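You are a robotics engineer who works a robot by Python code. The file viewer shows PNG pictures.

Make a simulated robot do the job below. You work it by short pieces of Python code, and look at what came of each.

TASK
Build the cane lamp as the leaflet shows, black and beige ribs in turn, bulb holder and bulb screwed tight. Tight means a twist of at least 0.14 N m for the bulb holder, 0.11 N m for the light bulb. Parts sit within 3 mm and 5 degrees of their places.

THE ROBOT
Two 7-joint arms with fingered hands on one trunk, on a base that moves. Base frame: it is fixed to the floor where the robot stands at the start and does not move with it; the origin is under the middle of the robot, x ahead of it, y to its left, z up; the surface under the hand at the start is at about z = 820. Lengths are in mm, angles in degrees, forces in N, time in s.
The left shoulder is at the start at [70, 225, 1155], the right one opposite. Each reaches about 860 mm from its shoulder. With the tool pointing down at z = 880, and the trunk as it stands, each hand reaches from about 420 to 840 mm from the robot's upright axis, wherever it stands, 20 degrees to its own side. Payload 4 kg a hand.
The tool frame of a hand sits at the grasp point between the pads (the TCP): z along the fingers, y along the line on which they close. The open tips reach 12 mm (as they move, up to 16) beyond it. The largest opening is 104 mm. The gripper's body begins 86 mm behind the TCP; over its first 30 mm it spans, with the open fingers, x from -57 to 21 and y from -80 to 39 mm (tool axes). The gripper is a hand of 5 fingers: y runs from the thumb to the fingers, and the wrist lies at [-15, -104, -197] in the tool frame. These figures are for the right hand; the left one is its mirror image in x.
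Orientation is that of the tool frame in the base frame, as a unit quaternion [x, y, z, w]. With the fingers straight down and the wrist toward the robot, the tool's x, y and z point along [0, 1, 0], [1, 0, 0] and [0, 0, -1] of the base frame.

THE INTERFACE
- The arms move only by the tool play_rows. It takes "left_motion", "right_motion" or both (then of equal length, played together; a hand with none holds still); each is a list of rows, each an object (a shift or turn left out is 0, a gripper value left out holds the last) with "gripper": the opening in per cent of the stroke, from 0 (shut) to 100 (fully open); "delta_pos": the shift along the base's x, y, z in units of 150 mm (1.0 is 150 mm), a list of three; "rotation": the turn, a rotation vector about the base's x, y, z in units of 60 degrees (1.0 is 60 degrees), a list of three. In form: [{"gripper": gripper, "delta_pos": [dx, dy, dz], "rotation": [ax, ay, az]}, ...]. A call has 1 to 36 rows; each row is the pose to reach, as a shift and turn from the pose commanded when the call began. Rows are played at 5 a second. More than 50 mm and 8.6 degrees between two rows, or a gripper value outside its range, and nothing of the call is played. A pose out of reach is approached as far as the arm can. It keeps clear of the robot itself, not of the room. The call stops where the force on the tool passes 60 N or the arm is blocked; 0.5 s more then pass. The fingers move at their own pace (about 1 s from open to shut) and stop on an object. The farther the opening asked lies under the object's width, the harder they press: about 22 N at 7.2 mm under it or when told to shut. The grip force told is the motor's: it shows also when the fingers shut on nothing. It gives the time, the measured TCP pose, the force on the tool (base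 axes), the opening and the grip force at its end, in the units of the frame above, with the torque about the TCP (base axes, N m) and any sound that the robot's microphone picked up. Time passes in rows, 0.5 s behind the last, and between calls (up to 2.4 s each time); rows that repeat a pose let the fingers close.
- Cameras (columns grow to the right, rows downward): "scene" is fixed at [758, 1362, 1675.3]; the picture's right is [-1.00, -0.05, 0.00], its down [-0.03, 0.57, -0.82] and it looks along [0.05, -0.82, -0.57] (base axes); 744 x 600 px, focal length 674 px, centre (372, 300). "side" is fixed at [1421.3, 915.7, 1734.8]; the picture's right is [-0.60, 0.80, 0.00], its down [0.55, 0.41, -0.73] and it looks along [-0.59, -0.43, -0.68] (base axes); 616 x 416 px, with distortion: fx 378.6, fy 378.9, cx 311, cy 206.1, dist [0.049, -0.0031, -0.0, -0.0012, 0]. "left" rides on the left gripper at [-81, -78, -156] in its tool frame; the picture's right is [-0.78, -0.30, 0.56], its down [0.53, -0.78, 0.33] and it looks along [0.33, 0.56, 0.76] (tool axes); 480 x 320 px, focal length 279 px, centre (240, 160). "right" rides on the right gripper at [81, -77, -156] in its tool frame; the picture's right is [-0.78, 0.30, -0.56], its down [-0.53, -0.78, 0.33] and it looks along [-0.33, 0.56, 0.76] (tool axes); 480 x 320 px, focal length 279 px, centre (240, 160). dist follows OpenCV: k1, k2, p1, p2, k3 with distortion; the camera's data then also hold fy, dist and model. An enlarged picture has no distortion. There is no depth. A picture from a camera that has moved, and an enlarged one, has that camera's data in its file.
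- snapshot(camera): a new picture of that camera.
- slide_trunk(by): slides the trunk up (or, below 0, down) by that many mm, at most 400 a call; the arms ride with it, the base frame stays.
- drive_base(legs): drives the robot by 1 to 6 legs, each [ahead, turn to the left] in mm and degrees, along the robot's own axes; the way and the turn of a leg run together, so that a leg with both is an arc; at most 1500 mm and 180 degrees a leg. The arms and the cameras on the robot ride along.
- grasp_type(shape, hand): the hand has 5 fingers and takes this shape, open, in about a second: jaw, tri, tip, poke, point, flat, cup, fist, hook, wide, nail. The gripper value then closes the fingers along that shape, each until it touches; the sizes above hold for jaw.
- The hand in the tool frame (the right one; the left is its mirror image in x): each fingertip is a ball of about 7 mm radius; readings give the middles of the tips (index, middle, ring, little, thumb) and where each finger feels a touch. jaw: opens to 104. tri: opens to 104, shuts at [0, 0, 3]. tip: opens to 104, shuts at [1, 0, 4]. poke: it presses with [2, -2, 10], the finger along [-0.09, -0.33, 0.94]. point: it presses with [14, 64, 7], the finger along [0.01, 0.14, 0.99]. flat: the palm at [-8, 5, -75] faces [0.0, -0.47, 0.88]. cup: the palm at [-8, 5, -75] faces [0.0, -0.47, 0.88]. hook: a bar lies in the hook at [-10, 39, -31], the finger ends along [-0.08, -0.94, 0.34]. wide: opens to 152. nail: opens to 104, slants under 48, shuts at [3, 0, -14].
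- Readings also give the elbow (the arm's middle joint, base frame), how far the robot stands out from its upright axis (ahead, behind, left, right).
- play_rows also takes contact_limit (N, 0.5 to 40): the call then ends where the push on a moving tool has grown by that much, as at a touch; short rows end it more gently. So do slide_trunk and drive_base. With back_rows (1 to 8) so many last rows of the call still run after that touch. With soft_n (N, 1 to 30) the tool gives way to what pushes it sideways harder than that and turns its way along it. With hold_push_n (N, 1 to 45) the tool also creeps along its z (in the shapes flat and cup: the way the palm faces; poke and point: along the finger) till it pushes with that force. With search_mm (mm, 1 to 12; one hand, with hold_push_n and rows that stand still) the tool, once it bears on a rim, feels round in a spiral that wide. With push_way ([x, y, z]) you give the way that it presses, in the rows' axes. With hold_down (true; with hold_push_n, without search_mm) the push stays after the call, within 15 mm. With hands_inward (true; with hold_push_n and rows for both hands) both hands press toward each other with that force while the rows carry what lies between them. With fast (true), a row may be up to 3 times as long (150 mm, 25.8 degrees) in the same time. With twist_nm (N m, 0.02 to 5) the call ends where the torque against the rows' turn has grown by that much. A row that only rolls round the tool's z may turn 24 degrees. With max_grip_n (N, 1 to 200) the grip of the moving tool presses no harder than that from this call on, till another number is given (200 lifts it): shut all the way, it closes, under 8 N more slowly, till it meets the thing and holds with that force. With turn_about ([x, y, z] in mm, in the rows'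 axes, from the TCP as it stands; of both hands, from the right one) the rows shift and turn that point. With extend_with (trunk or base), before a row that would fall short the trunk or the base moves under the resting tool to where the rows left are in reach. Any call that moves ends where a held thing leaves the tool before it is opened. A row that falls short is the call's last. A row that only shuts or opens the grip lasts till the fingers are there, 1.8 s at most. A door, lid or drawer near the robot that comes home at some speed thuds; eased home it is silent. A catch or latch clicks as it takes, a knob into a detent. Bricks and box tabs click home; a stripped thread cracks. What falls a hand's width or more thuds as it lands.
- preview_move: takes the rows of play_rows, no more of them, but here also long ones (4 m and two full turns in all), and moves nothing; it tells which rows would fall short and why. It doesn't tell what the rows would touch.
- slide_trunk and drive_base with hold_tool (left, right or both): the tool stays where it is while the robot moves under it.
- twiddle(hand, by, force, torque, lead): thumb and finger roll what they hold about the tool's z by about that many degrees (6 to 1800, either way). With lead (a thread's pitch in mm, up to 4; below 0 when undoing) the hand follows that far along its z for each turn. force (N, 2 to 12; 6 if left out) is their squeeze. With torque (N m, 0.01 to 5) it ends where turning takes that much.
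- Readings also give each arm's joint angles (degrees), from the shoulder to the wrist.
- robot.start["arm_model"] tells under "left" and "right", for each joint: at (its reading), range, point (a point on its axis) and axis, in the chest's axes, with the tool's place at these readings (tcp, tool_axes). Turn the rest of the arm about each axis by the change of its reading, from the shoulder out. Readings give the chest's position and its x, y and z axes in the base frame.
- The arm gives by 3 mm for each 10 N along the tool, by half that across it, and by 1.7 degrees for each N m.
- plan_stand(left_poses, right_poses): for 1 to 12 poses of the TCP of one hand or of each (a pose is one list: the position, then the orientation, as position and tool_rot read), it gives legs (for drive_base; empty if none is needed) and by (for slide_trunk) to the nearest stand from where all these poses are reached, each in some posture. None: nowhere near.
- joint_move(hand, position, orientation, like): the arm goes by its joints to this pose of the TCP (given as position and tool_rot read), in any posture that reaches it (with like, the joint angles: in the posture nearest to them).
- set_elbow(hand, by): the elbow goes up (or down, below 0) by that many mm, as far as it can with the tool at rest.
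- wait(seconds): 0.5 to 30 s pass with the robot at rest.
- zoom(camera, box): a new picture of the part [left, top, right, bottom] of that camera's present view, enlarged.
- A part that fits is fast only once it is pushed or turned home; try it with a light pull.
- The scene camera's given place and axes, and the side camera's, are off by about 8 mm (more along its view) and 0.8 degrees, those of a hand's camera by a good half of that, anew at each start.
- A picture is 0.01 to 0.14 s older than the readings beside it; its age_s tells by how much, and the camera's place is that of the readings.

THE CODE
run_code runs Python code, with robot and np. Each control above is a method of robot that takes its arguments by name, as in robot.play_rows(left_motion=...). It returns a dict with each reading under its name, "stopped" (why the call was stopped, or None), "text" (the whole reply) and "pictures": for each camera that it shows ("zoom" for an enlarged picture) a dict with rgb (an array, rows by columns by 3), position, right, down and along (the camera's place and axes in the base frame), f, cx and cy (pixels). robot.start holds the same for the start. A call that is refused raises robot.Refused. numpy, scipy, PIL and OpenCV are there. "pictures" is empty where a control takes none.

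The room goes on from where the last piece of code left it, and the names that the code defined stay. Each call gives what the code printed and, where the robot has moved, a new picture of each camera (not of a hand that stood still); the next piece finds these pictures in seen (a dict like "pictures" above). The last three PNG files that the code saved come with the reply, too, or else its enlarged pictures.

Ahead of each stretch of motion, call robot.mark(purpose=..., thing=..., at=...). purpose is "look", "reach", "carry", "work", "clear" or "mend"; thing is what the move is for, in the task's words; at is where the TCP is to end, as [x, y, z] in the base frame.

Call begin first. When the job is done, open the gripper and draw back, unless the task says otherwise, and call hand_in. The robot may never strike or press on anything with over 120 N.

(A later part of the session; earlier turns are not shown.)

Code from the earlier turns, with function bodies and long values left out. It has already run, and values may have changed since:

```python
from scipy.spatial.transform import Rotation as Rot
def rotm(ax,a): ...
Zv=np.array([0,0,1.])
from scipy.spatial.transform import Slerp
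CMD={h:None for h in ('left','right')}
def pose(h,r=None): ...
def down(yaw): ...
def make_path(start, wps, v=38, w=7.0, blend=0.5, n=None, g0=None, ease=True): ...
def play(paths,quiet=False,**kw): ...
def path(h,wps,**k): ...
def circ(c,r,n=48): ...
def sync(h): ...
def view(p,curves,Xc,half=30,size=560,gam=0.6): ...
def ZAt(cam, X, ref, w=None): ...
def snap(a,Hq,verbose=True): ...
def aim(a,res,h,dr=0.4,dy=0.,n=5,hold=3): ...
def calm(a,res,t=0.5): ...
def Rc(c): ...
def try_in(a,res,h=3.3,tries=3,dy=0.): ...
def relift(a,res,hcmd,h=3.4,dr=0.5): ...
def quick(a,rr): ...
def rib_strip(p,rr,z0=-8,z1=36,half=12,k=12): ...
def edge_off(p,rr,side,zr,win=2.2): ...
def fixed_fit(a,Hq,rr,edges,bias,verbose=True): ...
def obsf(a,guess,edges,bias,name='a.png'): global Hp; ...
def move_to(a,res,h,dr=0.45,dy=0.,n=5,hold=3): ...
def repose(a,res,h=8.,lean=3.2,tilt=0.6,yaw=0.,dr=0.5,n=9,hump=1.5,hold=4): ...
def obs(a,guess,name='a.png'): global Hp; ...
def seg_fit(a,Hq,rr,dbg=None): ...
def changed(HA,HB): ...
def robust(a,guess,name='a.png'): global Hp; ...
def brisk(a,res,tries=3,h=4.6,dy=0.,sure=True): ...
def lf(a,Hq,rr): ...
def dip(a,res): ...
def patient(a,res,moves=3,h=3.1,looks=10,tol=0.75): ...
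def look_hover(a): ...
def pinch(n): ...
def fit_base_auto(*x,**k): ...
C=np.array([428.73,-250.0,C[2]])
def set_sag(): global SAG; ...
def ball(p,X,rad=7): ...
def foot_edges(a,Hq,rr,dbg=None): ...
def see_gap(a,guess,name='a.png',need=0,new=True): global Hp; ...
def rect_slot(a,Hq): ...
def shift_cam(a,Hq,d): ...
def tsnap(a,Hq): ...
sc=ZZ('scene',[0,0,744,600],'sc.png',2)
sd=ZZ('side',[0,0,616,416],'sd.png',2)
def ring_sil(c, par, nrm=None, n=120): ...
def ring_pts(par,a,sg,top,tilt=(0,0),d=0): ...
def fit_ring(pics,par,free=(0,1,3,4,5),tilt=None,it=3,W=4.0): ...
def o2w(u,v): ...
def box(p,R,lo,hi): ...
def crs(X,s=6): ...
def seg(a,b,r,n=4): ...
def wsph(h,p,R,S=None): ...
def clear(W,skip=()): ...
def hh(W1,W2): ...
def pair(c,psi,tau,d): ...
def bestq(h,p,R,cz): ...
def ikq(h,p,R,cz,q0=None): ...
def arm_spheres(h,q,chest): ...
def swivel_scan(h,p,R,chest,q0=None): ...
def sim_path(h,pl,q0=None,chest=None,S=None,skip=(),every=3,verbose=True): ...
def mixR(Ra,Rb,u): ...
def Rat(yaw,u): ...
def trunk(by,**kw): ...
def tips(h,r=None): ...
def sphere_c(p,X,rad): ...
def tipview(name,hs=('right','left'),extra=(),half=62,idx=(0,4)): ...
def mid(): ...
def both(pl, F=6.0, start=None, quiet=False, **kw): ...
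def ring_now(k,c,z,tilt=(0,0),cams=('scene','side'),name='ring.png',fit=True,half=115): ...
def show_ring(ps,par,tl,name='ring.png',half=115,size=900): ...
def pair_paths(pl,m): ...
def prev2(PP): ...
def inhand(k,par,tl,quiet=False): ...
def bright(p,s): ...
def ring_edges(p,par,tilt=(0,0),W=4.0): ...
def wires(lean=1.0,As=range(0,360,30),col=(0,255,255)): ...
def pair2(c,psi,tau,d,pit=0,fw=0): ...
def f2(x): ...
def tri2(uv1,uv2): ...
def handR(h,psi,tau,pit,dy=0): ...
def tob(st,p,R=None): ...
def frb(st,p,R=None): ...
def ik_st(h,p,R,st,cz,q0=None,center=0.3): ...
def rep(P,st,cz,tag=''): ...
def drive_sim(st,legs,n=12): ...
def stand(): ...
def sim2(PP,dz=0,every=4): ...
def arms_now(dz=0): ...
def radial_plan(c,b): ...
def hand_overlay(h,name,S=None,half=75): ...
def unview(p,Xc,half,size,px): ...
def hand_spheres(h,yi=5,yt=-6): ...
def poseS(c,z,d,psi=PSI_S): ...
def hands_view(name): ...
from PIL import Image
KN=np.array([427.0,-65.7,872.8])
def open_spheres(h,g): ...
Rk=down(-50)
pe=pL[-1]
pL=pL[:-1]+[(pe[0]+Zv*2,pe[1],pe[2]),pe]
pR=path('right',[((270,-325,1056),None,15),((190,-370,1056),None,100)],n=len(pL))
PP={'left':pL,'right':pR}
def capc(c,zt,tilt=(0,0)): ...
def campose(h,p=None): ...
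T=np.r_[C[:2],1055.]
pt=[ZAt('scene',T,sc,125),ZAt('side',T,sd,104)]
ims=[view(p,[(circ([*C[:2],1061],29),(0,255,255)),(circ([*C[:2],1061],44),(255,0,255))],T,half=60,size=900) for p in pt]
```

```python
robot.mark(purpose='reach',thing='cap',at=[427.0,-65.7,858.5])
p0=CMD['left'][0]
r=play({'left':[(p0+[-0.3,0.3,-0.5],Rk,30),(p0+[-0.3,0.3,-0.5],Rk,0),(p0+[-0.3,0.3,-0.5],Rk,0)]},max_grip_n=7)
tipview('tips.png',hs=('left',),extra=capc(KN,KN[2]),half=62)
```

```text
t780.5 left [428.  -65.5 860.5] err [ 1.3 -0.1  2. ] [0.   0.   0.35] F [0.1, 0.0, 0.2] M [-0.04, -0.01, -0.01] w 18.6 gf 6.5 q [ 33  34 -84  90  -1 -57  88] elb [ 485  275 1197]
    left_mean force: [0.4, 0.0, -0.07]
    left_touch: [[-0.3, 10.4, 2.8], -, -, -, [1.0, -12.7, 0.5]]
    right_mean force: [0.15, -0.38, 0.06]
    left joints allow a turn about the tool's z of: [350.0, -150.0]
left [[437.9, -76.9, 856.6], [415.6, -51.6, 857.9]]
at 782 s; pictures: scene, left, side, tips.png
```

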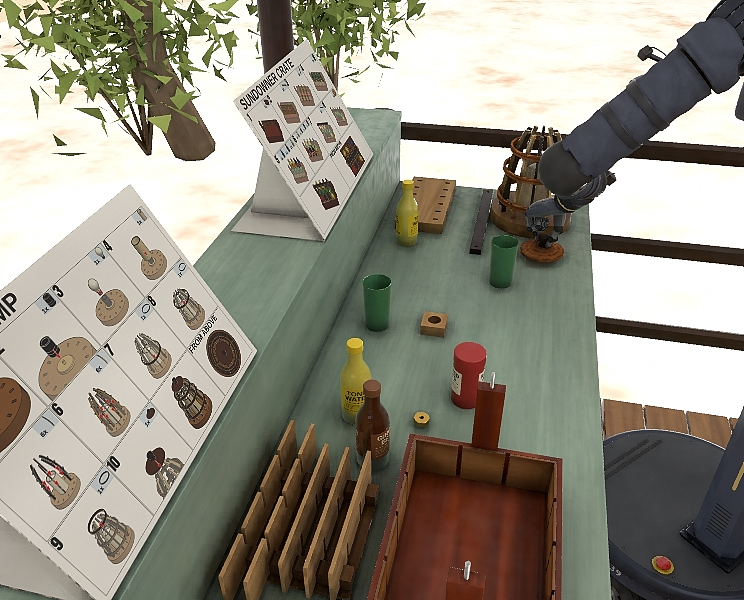

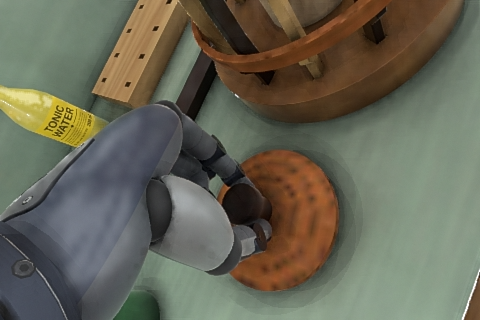

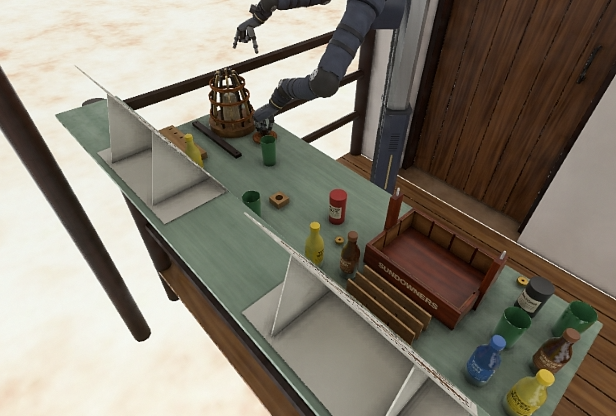

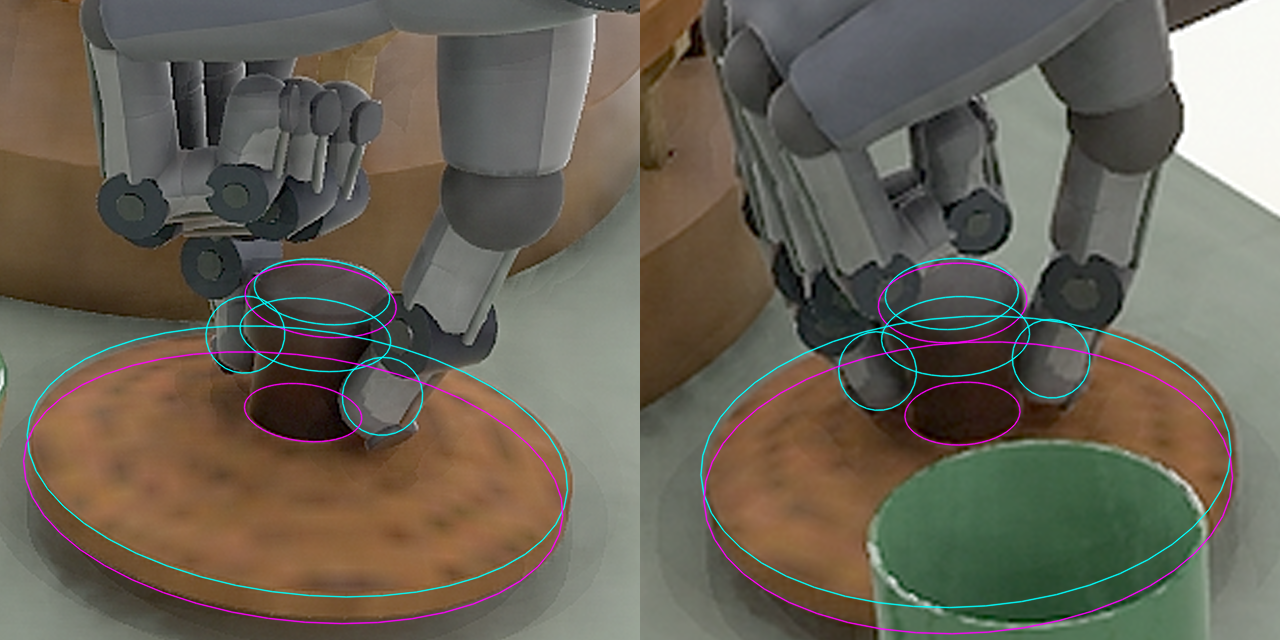

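```python
p0=CMD['left'][0].copy(); PG=p0.copy()
pl=[(p0+Zv*z,Rk,None) for z in(3,9,18,30,42,50)]
robot.mark(purpose='carry',thing='cap',at=[float(x) for x in pl[-1][0]])
r=play({'left':pl})
tipview('tips.png',hs=('left',),extra=capc(KN+[-0.7,0.9,0],KN[2]+50),half=62)
```

```text
t784.3 left [427.3 -67.1 909.5] err [ 0.6 -1.7  1. ] [0.   0.   0.24] F [0.2, 0.7, -0.9] M [0.02, -0.01, -0.02] w 18.5 gf 7.0 q [ 35  38 -82 100   3 -64  84] elb [ 500  283 1212]
    left_touch: [[0.5, 11.4, 2.8], -, -, -, [1.2, -13.1, -0.4]]
    left joints allow a turn about the tool's z of: [70.0, -130.0]
left [[437.2, -78.5, 905.6], [414.9, -53.2, 906.9]]
at 786 s; pictures: scene, left, side, tips.png
```

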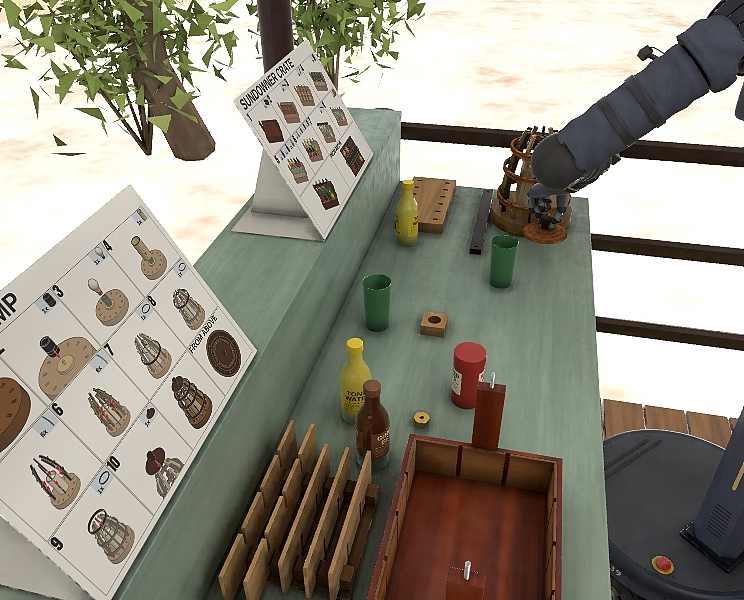

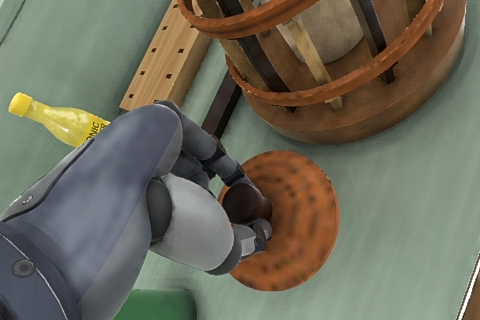

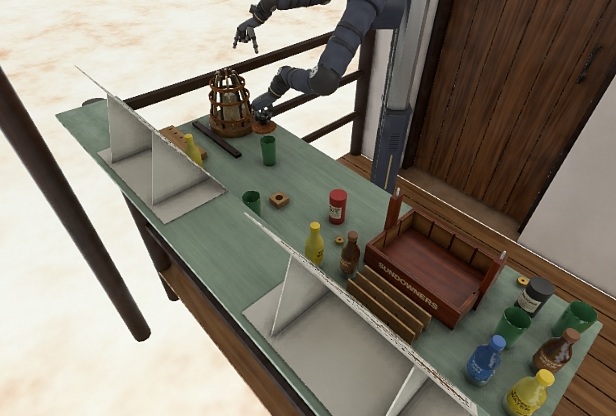

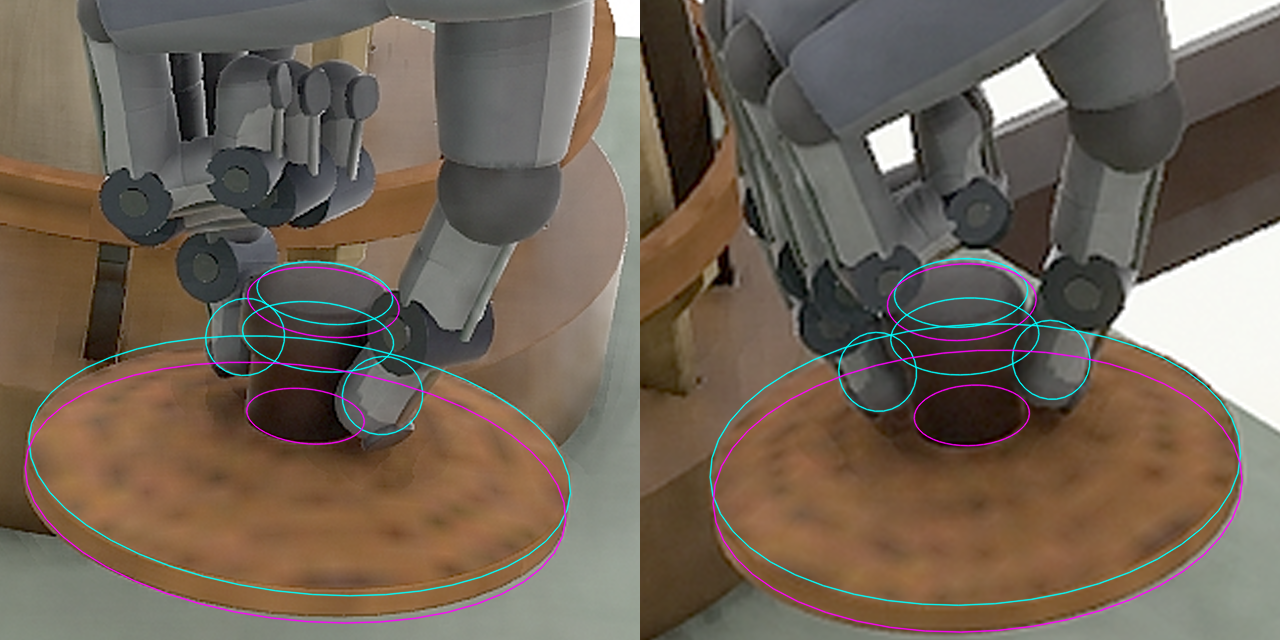

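```python
off=np.array([426.3,-64.8,872.8])-PG   # knob top relative to commanded TCP
tgt=np.r_[C[:2]-off[:2],1121]
pl=path('left',[((426.7,-80,1075),Rk),((427.5,-150,1135),Rk),((tgt[0],tgt[1]+8,1135),Rk),(tgt,Rk)],v=24)
print(len(pl),prev2({'left':pl})); sim2({'left':pl})
capS=np.array([[51.8*np.cos(a)*0.92,51.8*np.sin(a)*0.92,-40,5] for a in np.linspace(0,2*np.pi,24)]+[[25*np.cos(a),25*np.sin(a),-48,5] for a in np.linspace(0,2*np.pi,12)])
print([clear(np.c_[capS[:,:3]+p+off,capS[:,3]],skip=('cap','knob'))[0].item() for p,R,g in pl])
print(min(hh(wsph('right',*pose('right')),wsph('left',p,R)) for p,R,g in pl))
```

```text
18 every row is in reach
left arm 181.3 lamp  hand  27.0 knob  margin 25 err 0 [ 65  20 -77  89  32 -80  70] | after trunk: arm 222.3 lamp  hand  63.0 lamp 
[37.3, 36.6, 44.5, 41.2, 38.9, 44.2, 46.7, 41.8, 41.7, 45.6, 37.0, 35.5, 34.8, 35.2, 35.3, 35.2, 26.1, 21.3]
69.6
at 788 s; pictures: scene, side
```

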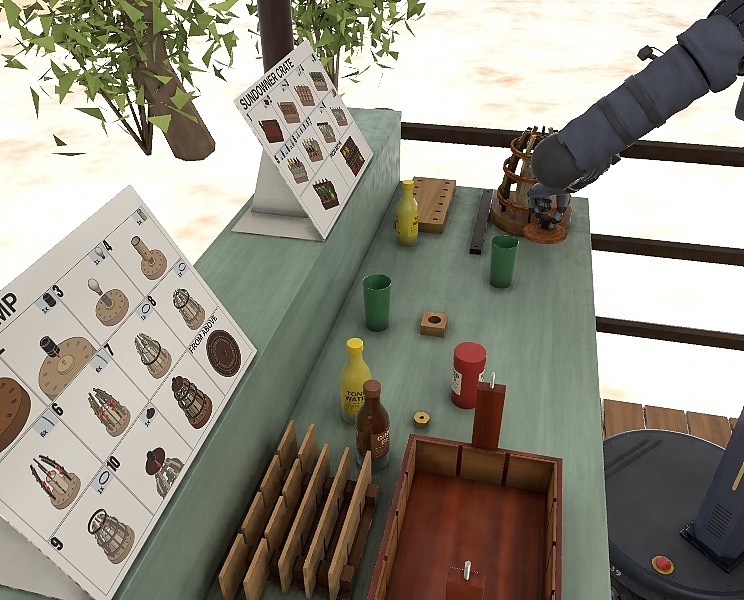

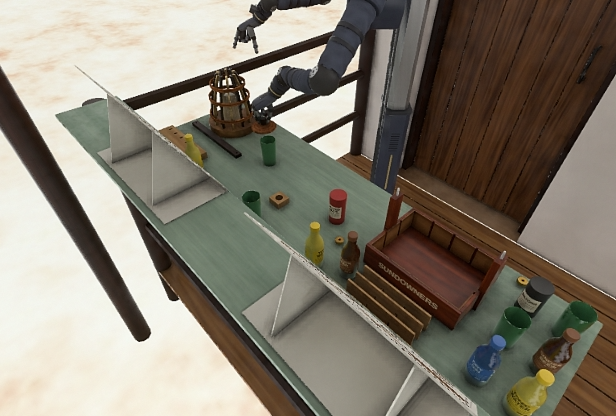

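```python
robot.mark(purpose='carry',thing='cap',at=[float(x) for x in pl[-1][0]])
r=play({'left':pl})
def capview(c,zt,tilt=(0,0),half=66,extra=(),name='cap.png',ps=None):
    X=np.array([c[0],c[1],zt-42.])
    ps=ps or [ZAt('scene',X,sc,125),ZAt('side',X,sd,104)]
    ims=[view(p,capc(c,zt,tilt)+list(extra),X,half=half,size=900) for p in ps]
    Image.fromarray(np.hstack(ims)).save(name); return ps
kt=CMD['left'][0]+off; print(kt)
ps=capview(kt,kt[2])
```

```text
t792.7 left [ 429.2 -250.5 1122.5] err [0.07 0.1  1.5 ] [ 0.15 -0.07  0.24] F [-0.1, -0.6, 0.1] M [0.03, -0.02, 0.02] w 18.5 gf 6.7 q [ 62  18 -71  88  29 -82  67] elb [ 496  123 1291]
    left_touch: [[-1.0, 10.6, 2.0], -, -, -, [0.0, -11.0, 0.2]]
    left joints allow a turn about the tool's z of: [130.0, -100.0]
[ 428.73 -250.   1135.3 ]
at 794 s; pictures: scene, left, side, cap.png
```

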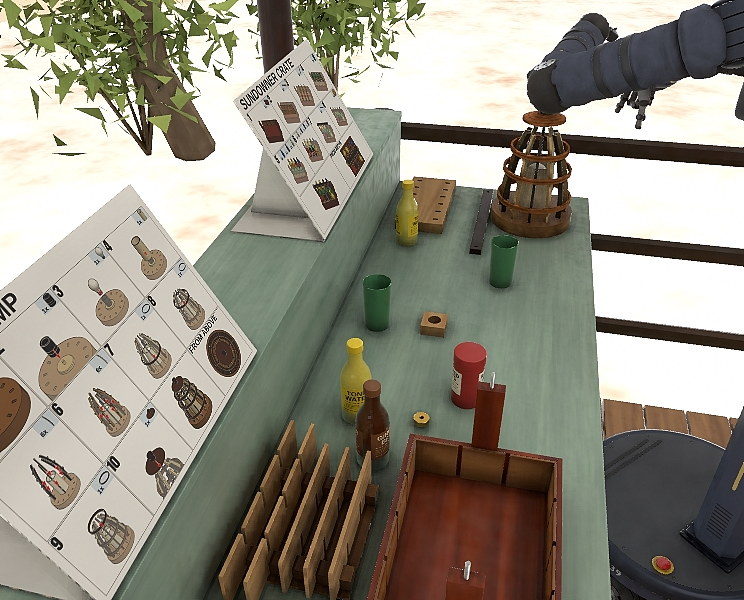

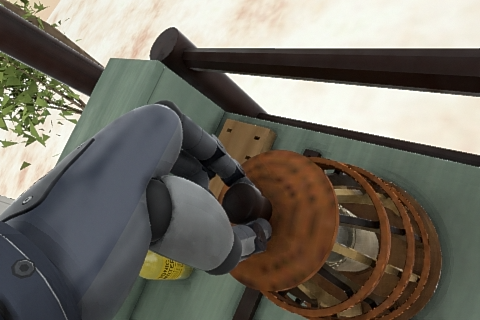

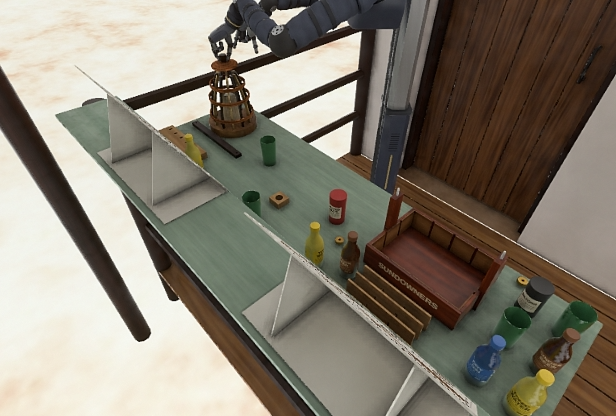

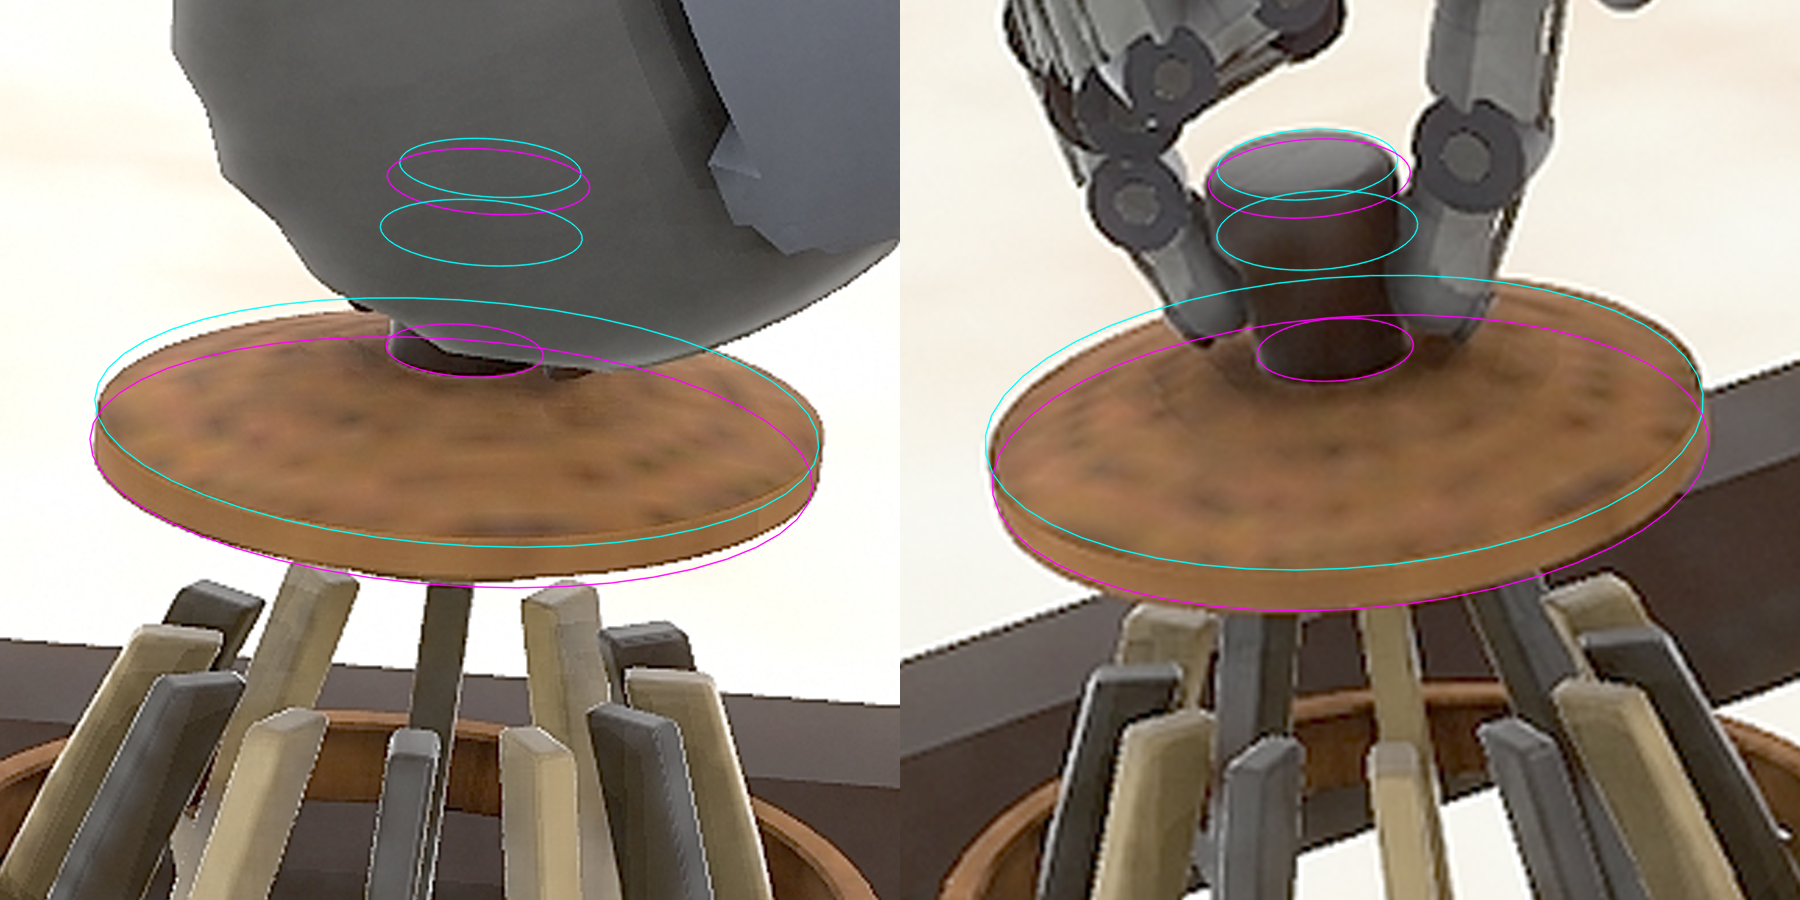

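```python
ps=capview([428.1,-250.2],1135.3,tilt=(1.9,0.2),ps=ps)
```

```text
at 794 s; pictures: cap.png
```

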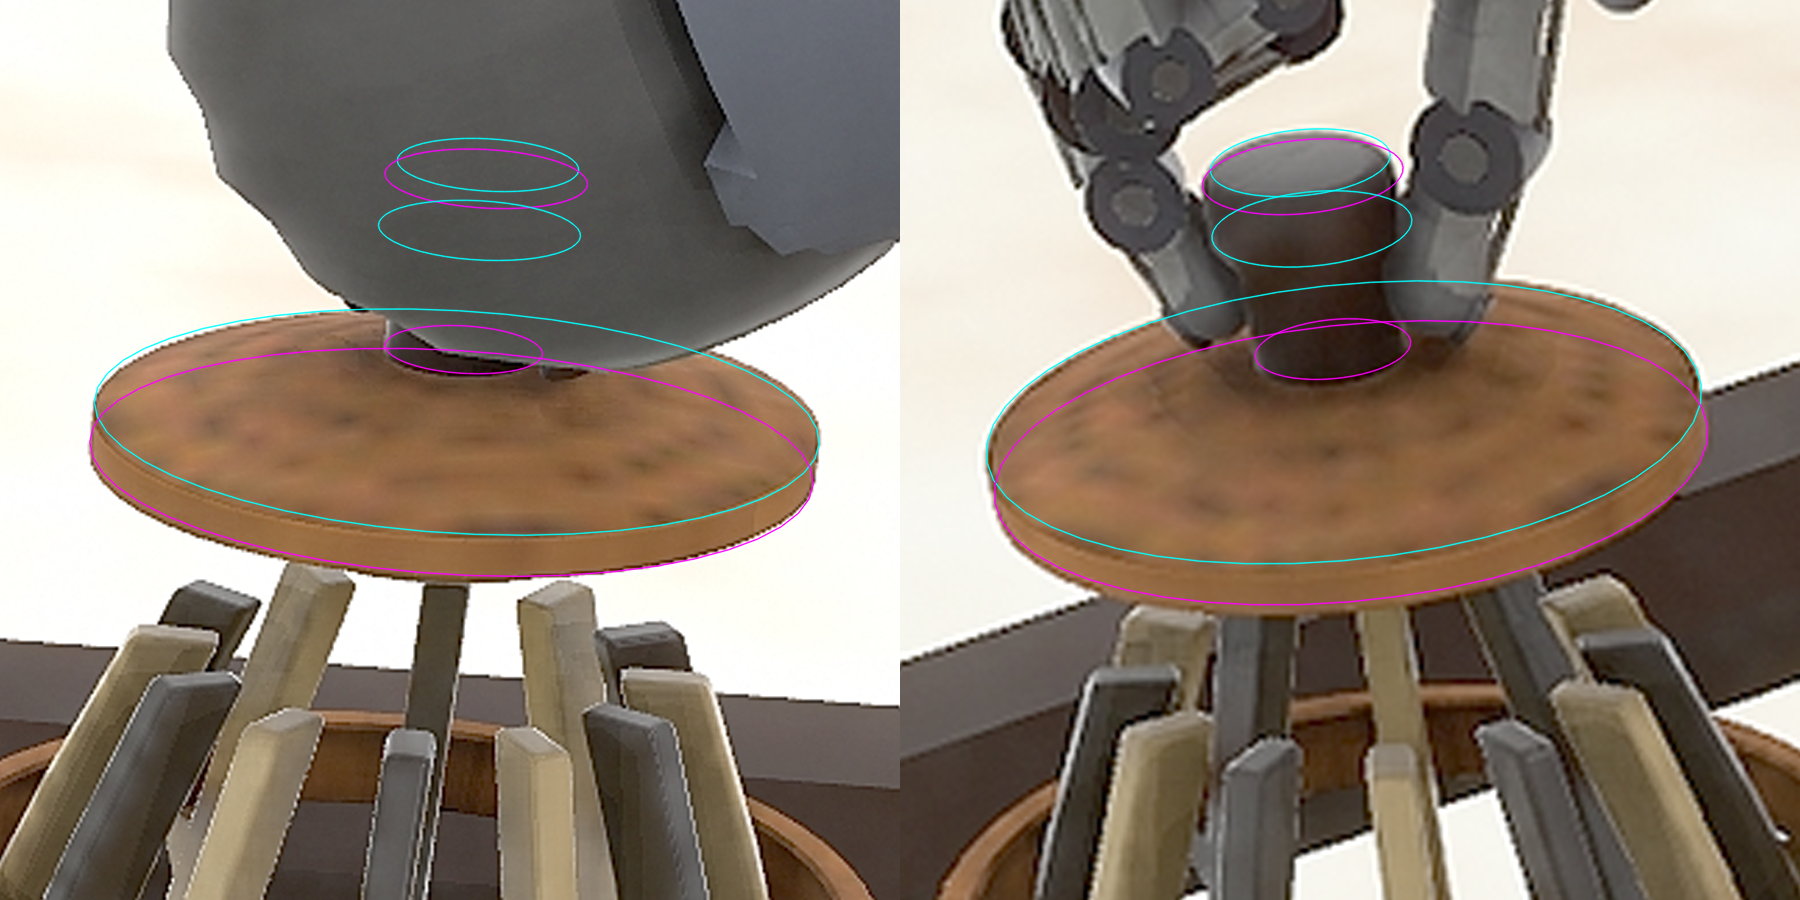

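```python
p0=CMD['left'][0].copy(); Rc=rotm([1,0,0],np.radians(-1.7))@rotm([0,1,0],np.radians(-0.3))@Rk
d=np.array([0.6-0.14,0.2+0.77,0])
pl=[(p0+d*0.5-Zv*4,Slerp([0,1],Rot.from_matrix([Rk,Rc]))(0.5).as_matrix(),None)]+[(p0+d-Zv*z,Rc,None) for z in(9,14,18,21,24,26.5,28.5,30,31.5,32.5,32.5,32.5)]
robot.mark(purpose='carry',thing='cap',at=[float(x) for x in pl[-1][0]])
r=play({'left':pl},contact_limit=3.5)
ps=capview(C,1061.5+43.3)
```

```text
STOPPED: stopped in row 12 (left hand): the force on the tool changed by as much as was asked; the commanded pose now lies on the row's line, as far along as the tool got
t797.6 left [ 429.  -250.1 1092.8] err [0. 0. 0.] [0. 0. 0.] F [0.3, 0.0, 1.4] M [-0.04, 0.0, 0.02] w 18.1 gf 7.0 q [ 59  19 -73  88  25 -78  69] elb [ 496  130 1280]
    left_touch: [[-1.0, 10.1, 3.1], -, -, -, [0.1, -13.0, -1.0]]
    left joints allow a turn about the tool's z of: [130.0, -100.0]
    stopped in row 12 (left hand): the force on the tool changed by as much as was asked; the commanded pose now lies on the row's line, as far along as the tool got
at 799 s; pictures: scene, left, side, cap.png
```

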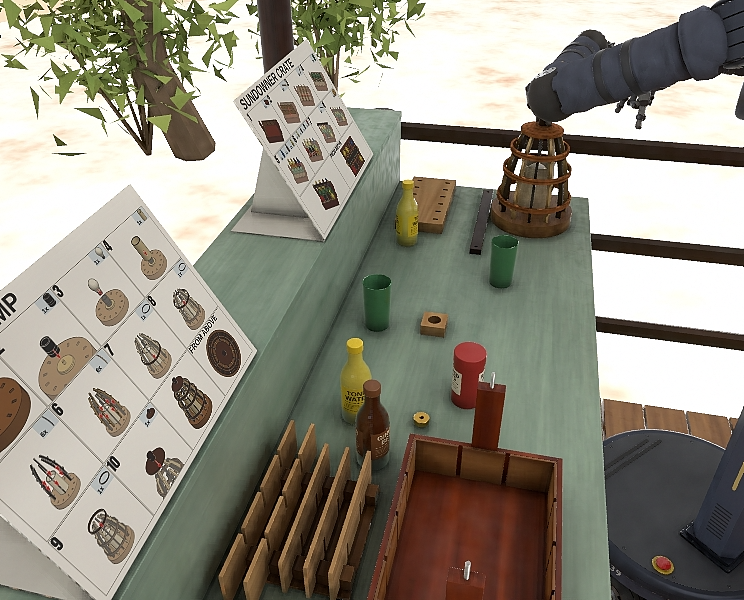

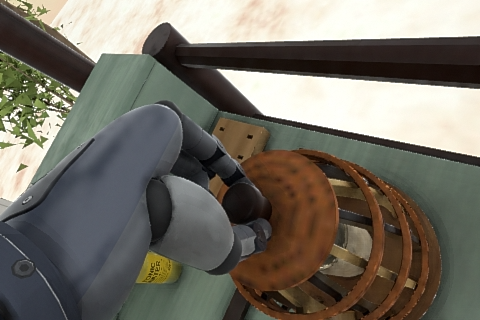

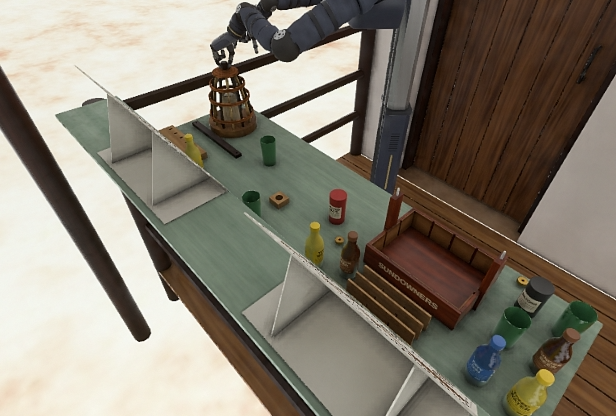

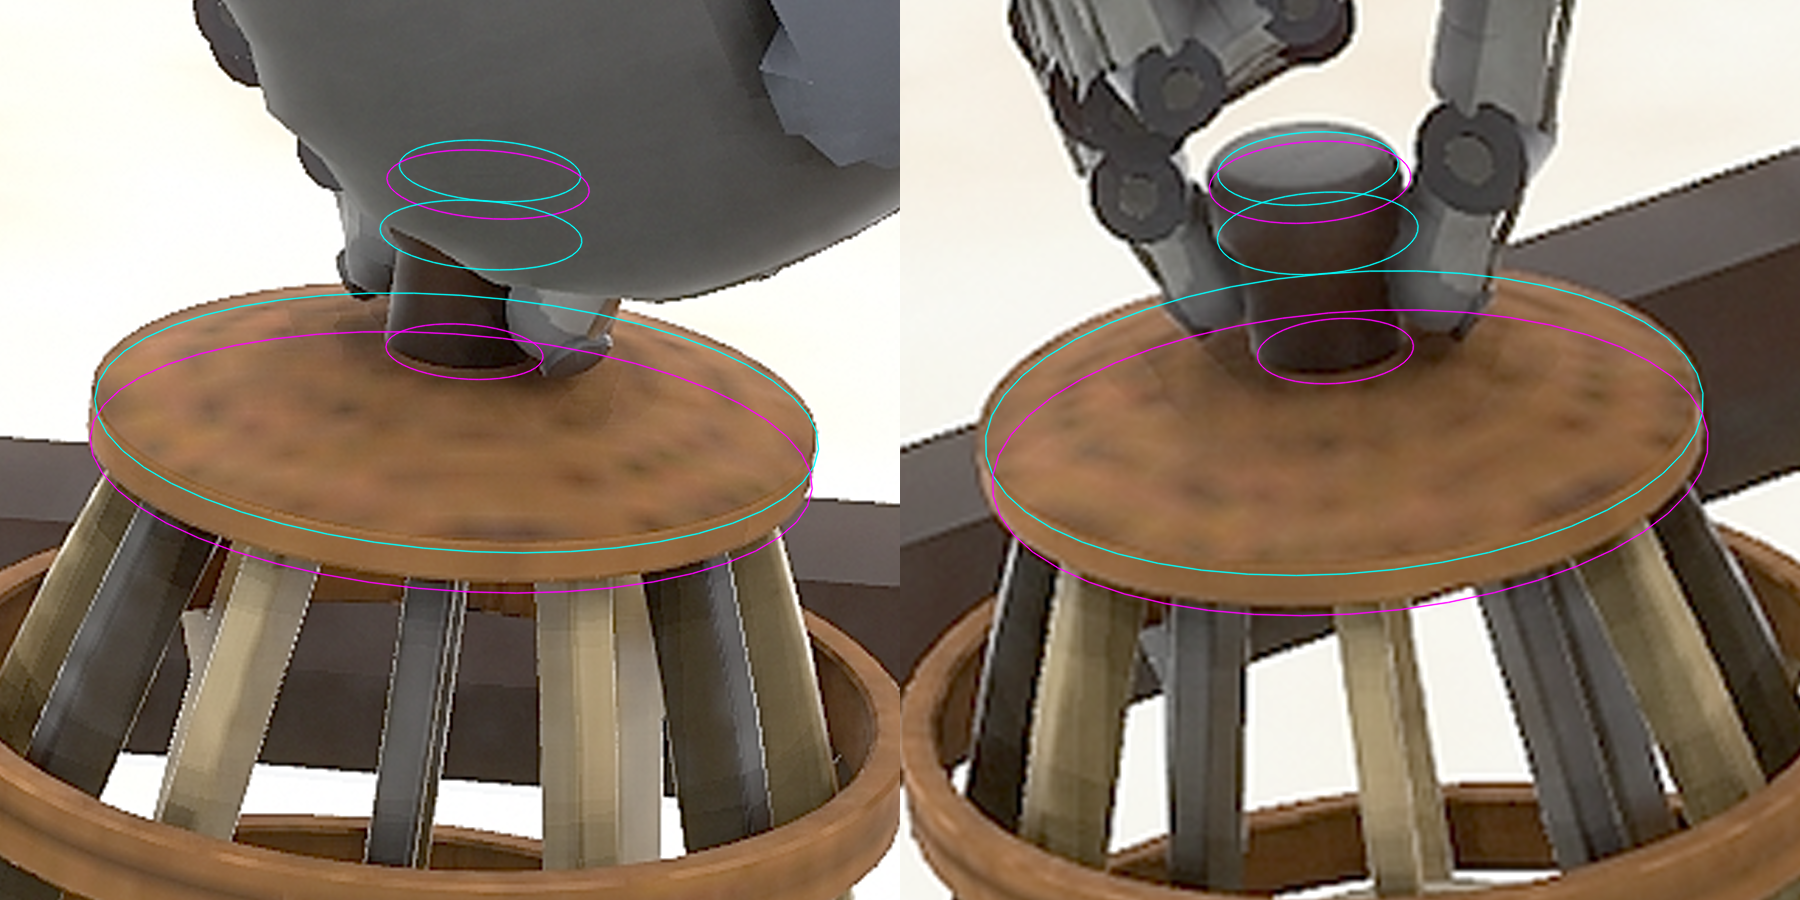

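```python
T=np.r_[C[:2],1062.]
a=[view(p,[(circ([*C[:2],1062.2],29,96),(0,255,255)),(circ([*C[:2],1062.2],41.5,96),(255,0,255))],T,half=58,size=900)[200:620] for p in pt]
b=[view(p,capc([429.1,-250.3],1106.1),T,half=58,size=900)[180:680] for p in ps]
Image.fromarray(np.vstack([np.hstack(a),np.hstack(b)])).save('cmp.png')
```

```text
at 799 s; pictures: cmp.png
```

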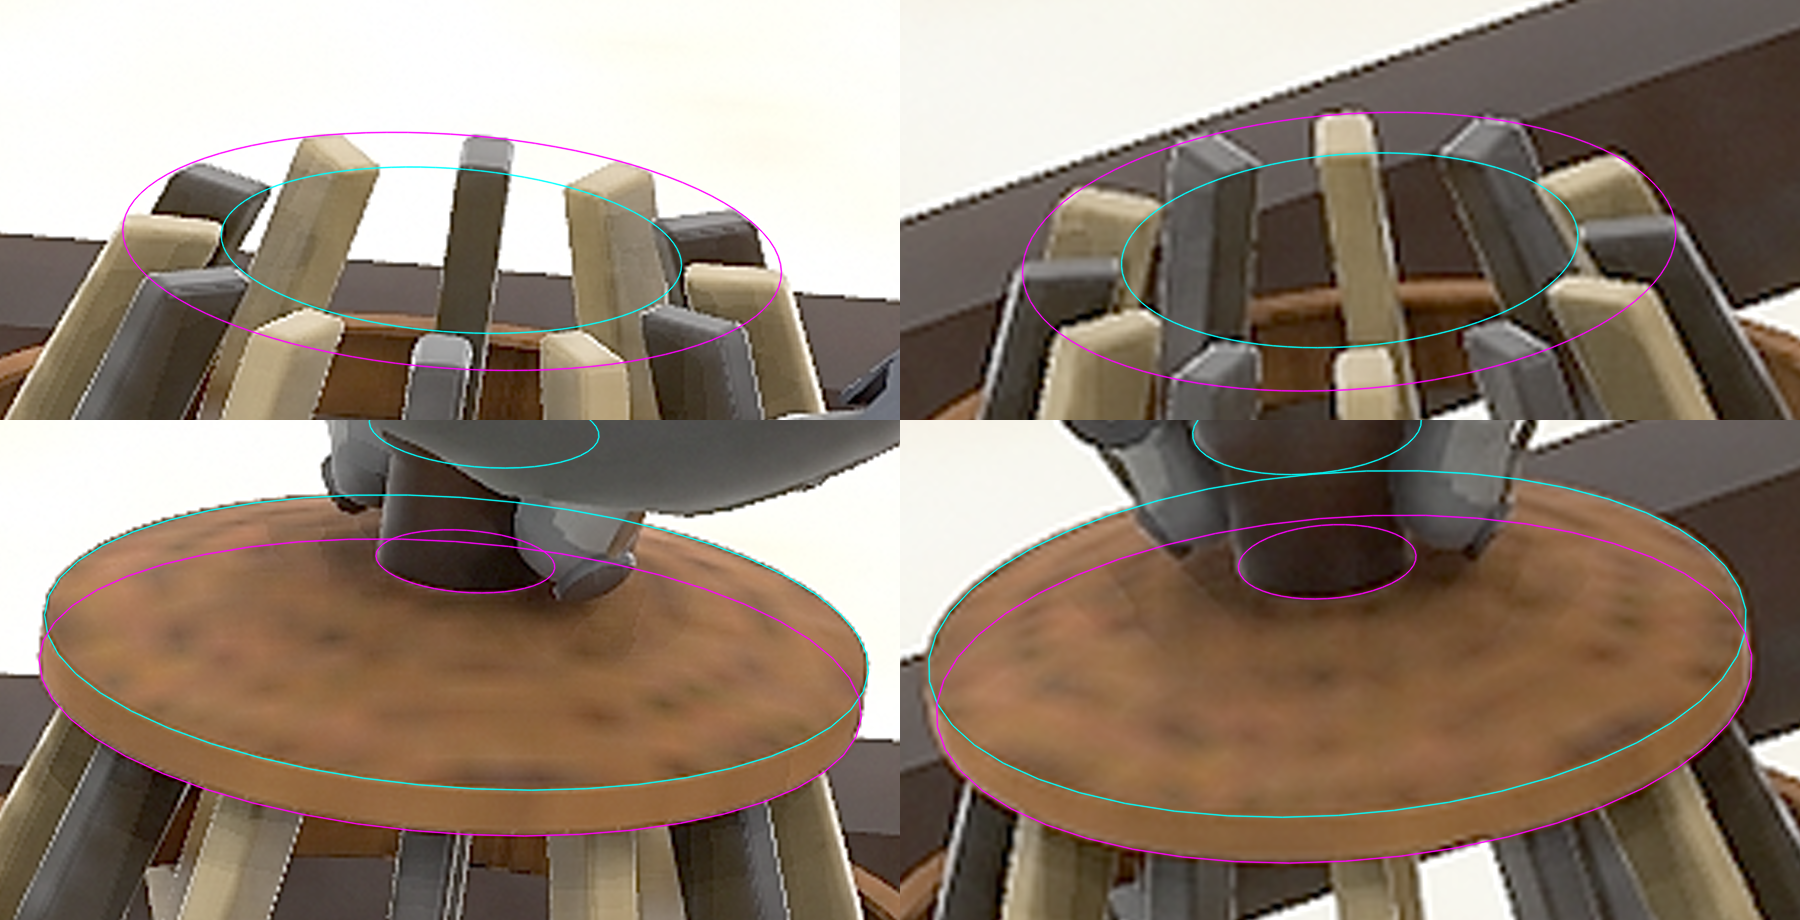

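```python
sync('left'); p0,R_=CMD['left']
robot.mark(purpose='work',thing='cap',at=[float(x) for x in p0-Zv*2])
r=play({'left':[(p0,R_,None)]*6},hold_push_n=6)
ps2=[ZAt('scene',T,sc,125),ZAt('side',T,sd,104)]
b=[view(p,capc([429.1,-250.3],1106.1),T,half=66,size=900) for p in ps2]
Image.fromarray(np.hstack(b)).save('cmp.png')
```

```text
t801.0 left [ 430.7 -250.8 1090.7] err [0. 0. 0.] [0. 0. 0.] F [0.2, -0.1, 4.6] M [-0.04, -0.02, 0.01] w 18.0 gf 6.9 q [ 59  19 -74  87  25 -77  69] elb [ 492  130 1277]
    left_mean force: [-0.18, -0.07, 3.18]
    left_touch: [[-1.5, 10.5, 4.3], -, -, -, [-0.4, -11.9, 2.6]]
    right_mean force: [0.13, -0.05, -0.12]
    left joints allow a turn about the tool's z of: [130.0, -100.0]
at 802 s; pictures: scene, side, cmp.png
```

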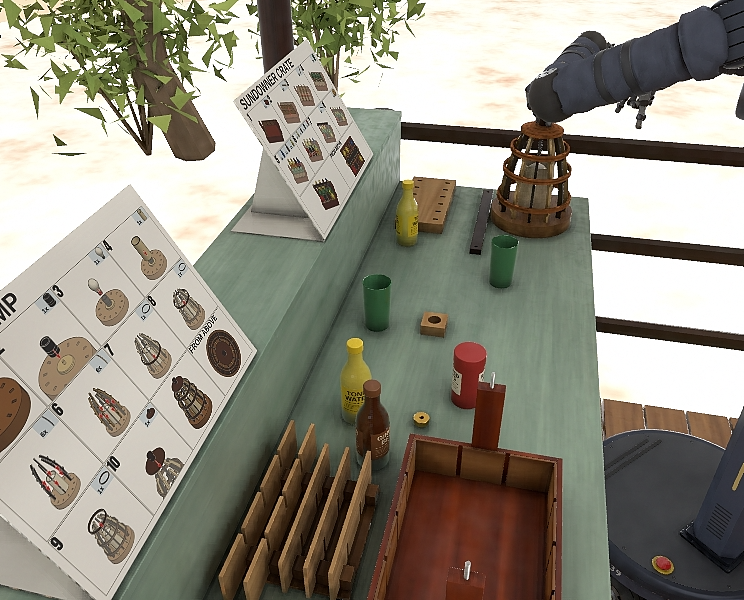

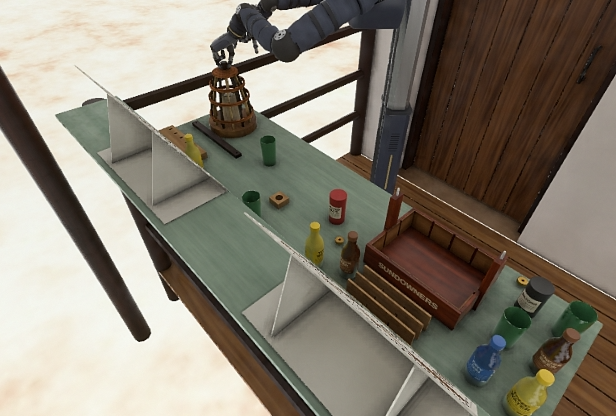

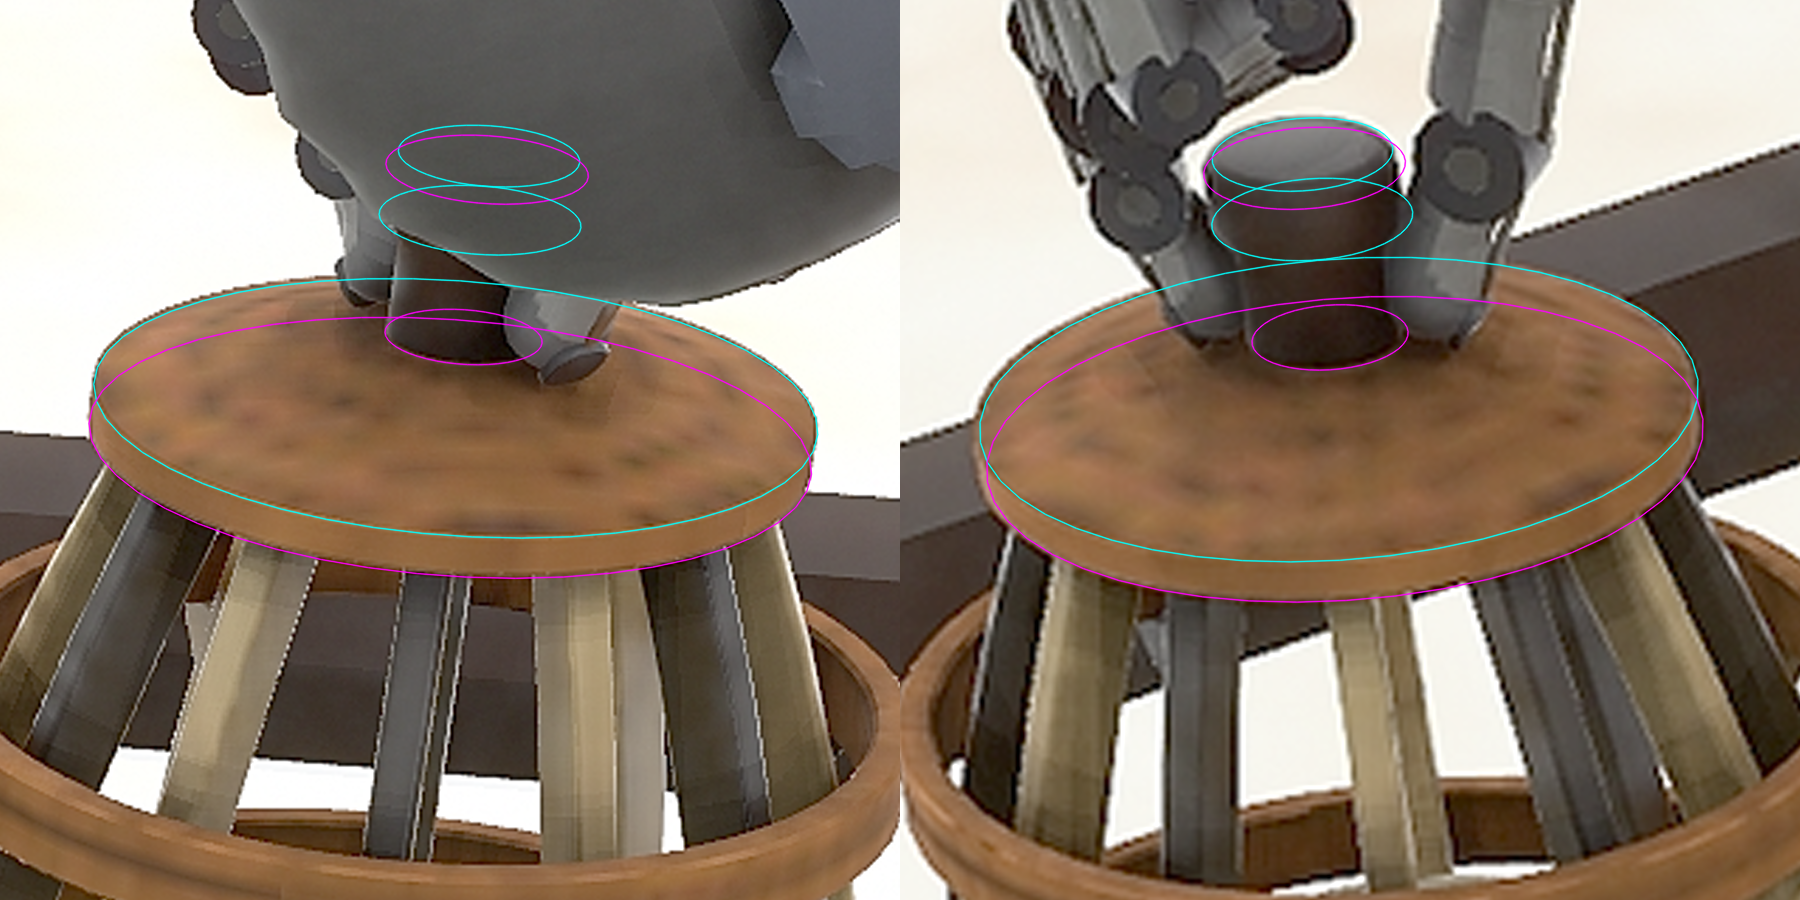

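```python
sync('left'); p0,R_=CMD['left']
for e,psi in(((370,-40,1080),-50),((380,10,1060),-45),((400,40,1060),-40),((420,60,1060),-35),((360,-20,1040),-50)):
    pl=make_path((p0+Zv*1.2,R_),[((*p0[:2],1150),R_,50),((415,-130,1150),None,80),(e,down(psi),100)],v=30,g0=46)
    print(e,len(pl),prev2({'left':pl})); sim2({'left':pl}); print(hh(wsph('right',*pose('right')),wsph('left',*pl[-1][:2])))
print([(p.round().tolist(),round(g)) for p,R,g in pl])
```

```text
(370, -40, 1080) 13 every row is in reach
left arm 198.6 lamp  hand  24.4 lamp  margin 13 err 0 [ 53  42 -87 131  18 -92  90] | after trunk: arm 309.2 lamp  hand 136.3 lamp 
207.2
(380, 10, 1060) 14 every row is in reach
left arm 199.2 lamp  hand  25.0 lamp  margin 8 err 0 [ 45  49 -87 136  10 -92  94] | after trunk: arm 315.1 can   hand 168.9 lamp 
247.9
(400, 40, 1060) 15 every row is in reach
left arm 199.0 lamp  hand  24.8 lamp  margin 5 err 0 [ 42  54 -86 139   9 -92  97] | after trunk: arm 311.5 post  hand 167.2 cup1 
270.8
(420, 60, 1060) 16 every row is in reach
left arm 198.7 lamp  hand  24.5 lamp  margin 4 err 0 [ 40  59 -84 140   9 -92 100] | after trunk: arm 302.4 post  hand 155.2 cup1 
285.2
(360, -20, 1040) 14 every row is in reach
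left arm 199.0 lamp  hand  24.9 lamp  margin 14 err 0 [ 44  43 -87 130   9 -89  90] | after trunk: arm 296.8 cup1  hand 136.9 lamp 
227.8
[([431.0, -251.0, 1099.0], 46), ([431.0, -251.0, 1120.0], 48), ([430.0, -244.0, 1142.0], 50), ([427.0, -223.0, 1150.0], 57), ([423.0, -195.0, 1150.0], 64), ([419.0, -167.0, 1148.0], 71), ([414.0, -141.0, 1142.0], 78), ([407.0, -118.0, 1131.0], 83), ([398.0, -97.0, 1116.0], 86), ([389.0, -77.0, 1097.0], 90), ([379.0, -58.0, 1078.0], 93), ([369.0, -39.0, 1059.0], 97), ([362.0, -25.0, 1045.0], 99), ([360.0, -20.0, 1040.0], 100)]
at 808 s; pictures: scene, side
```

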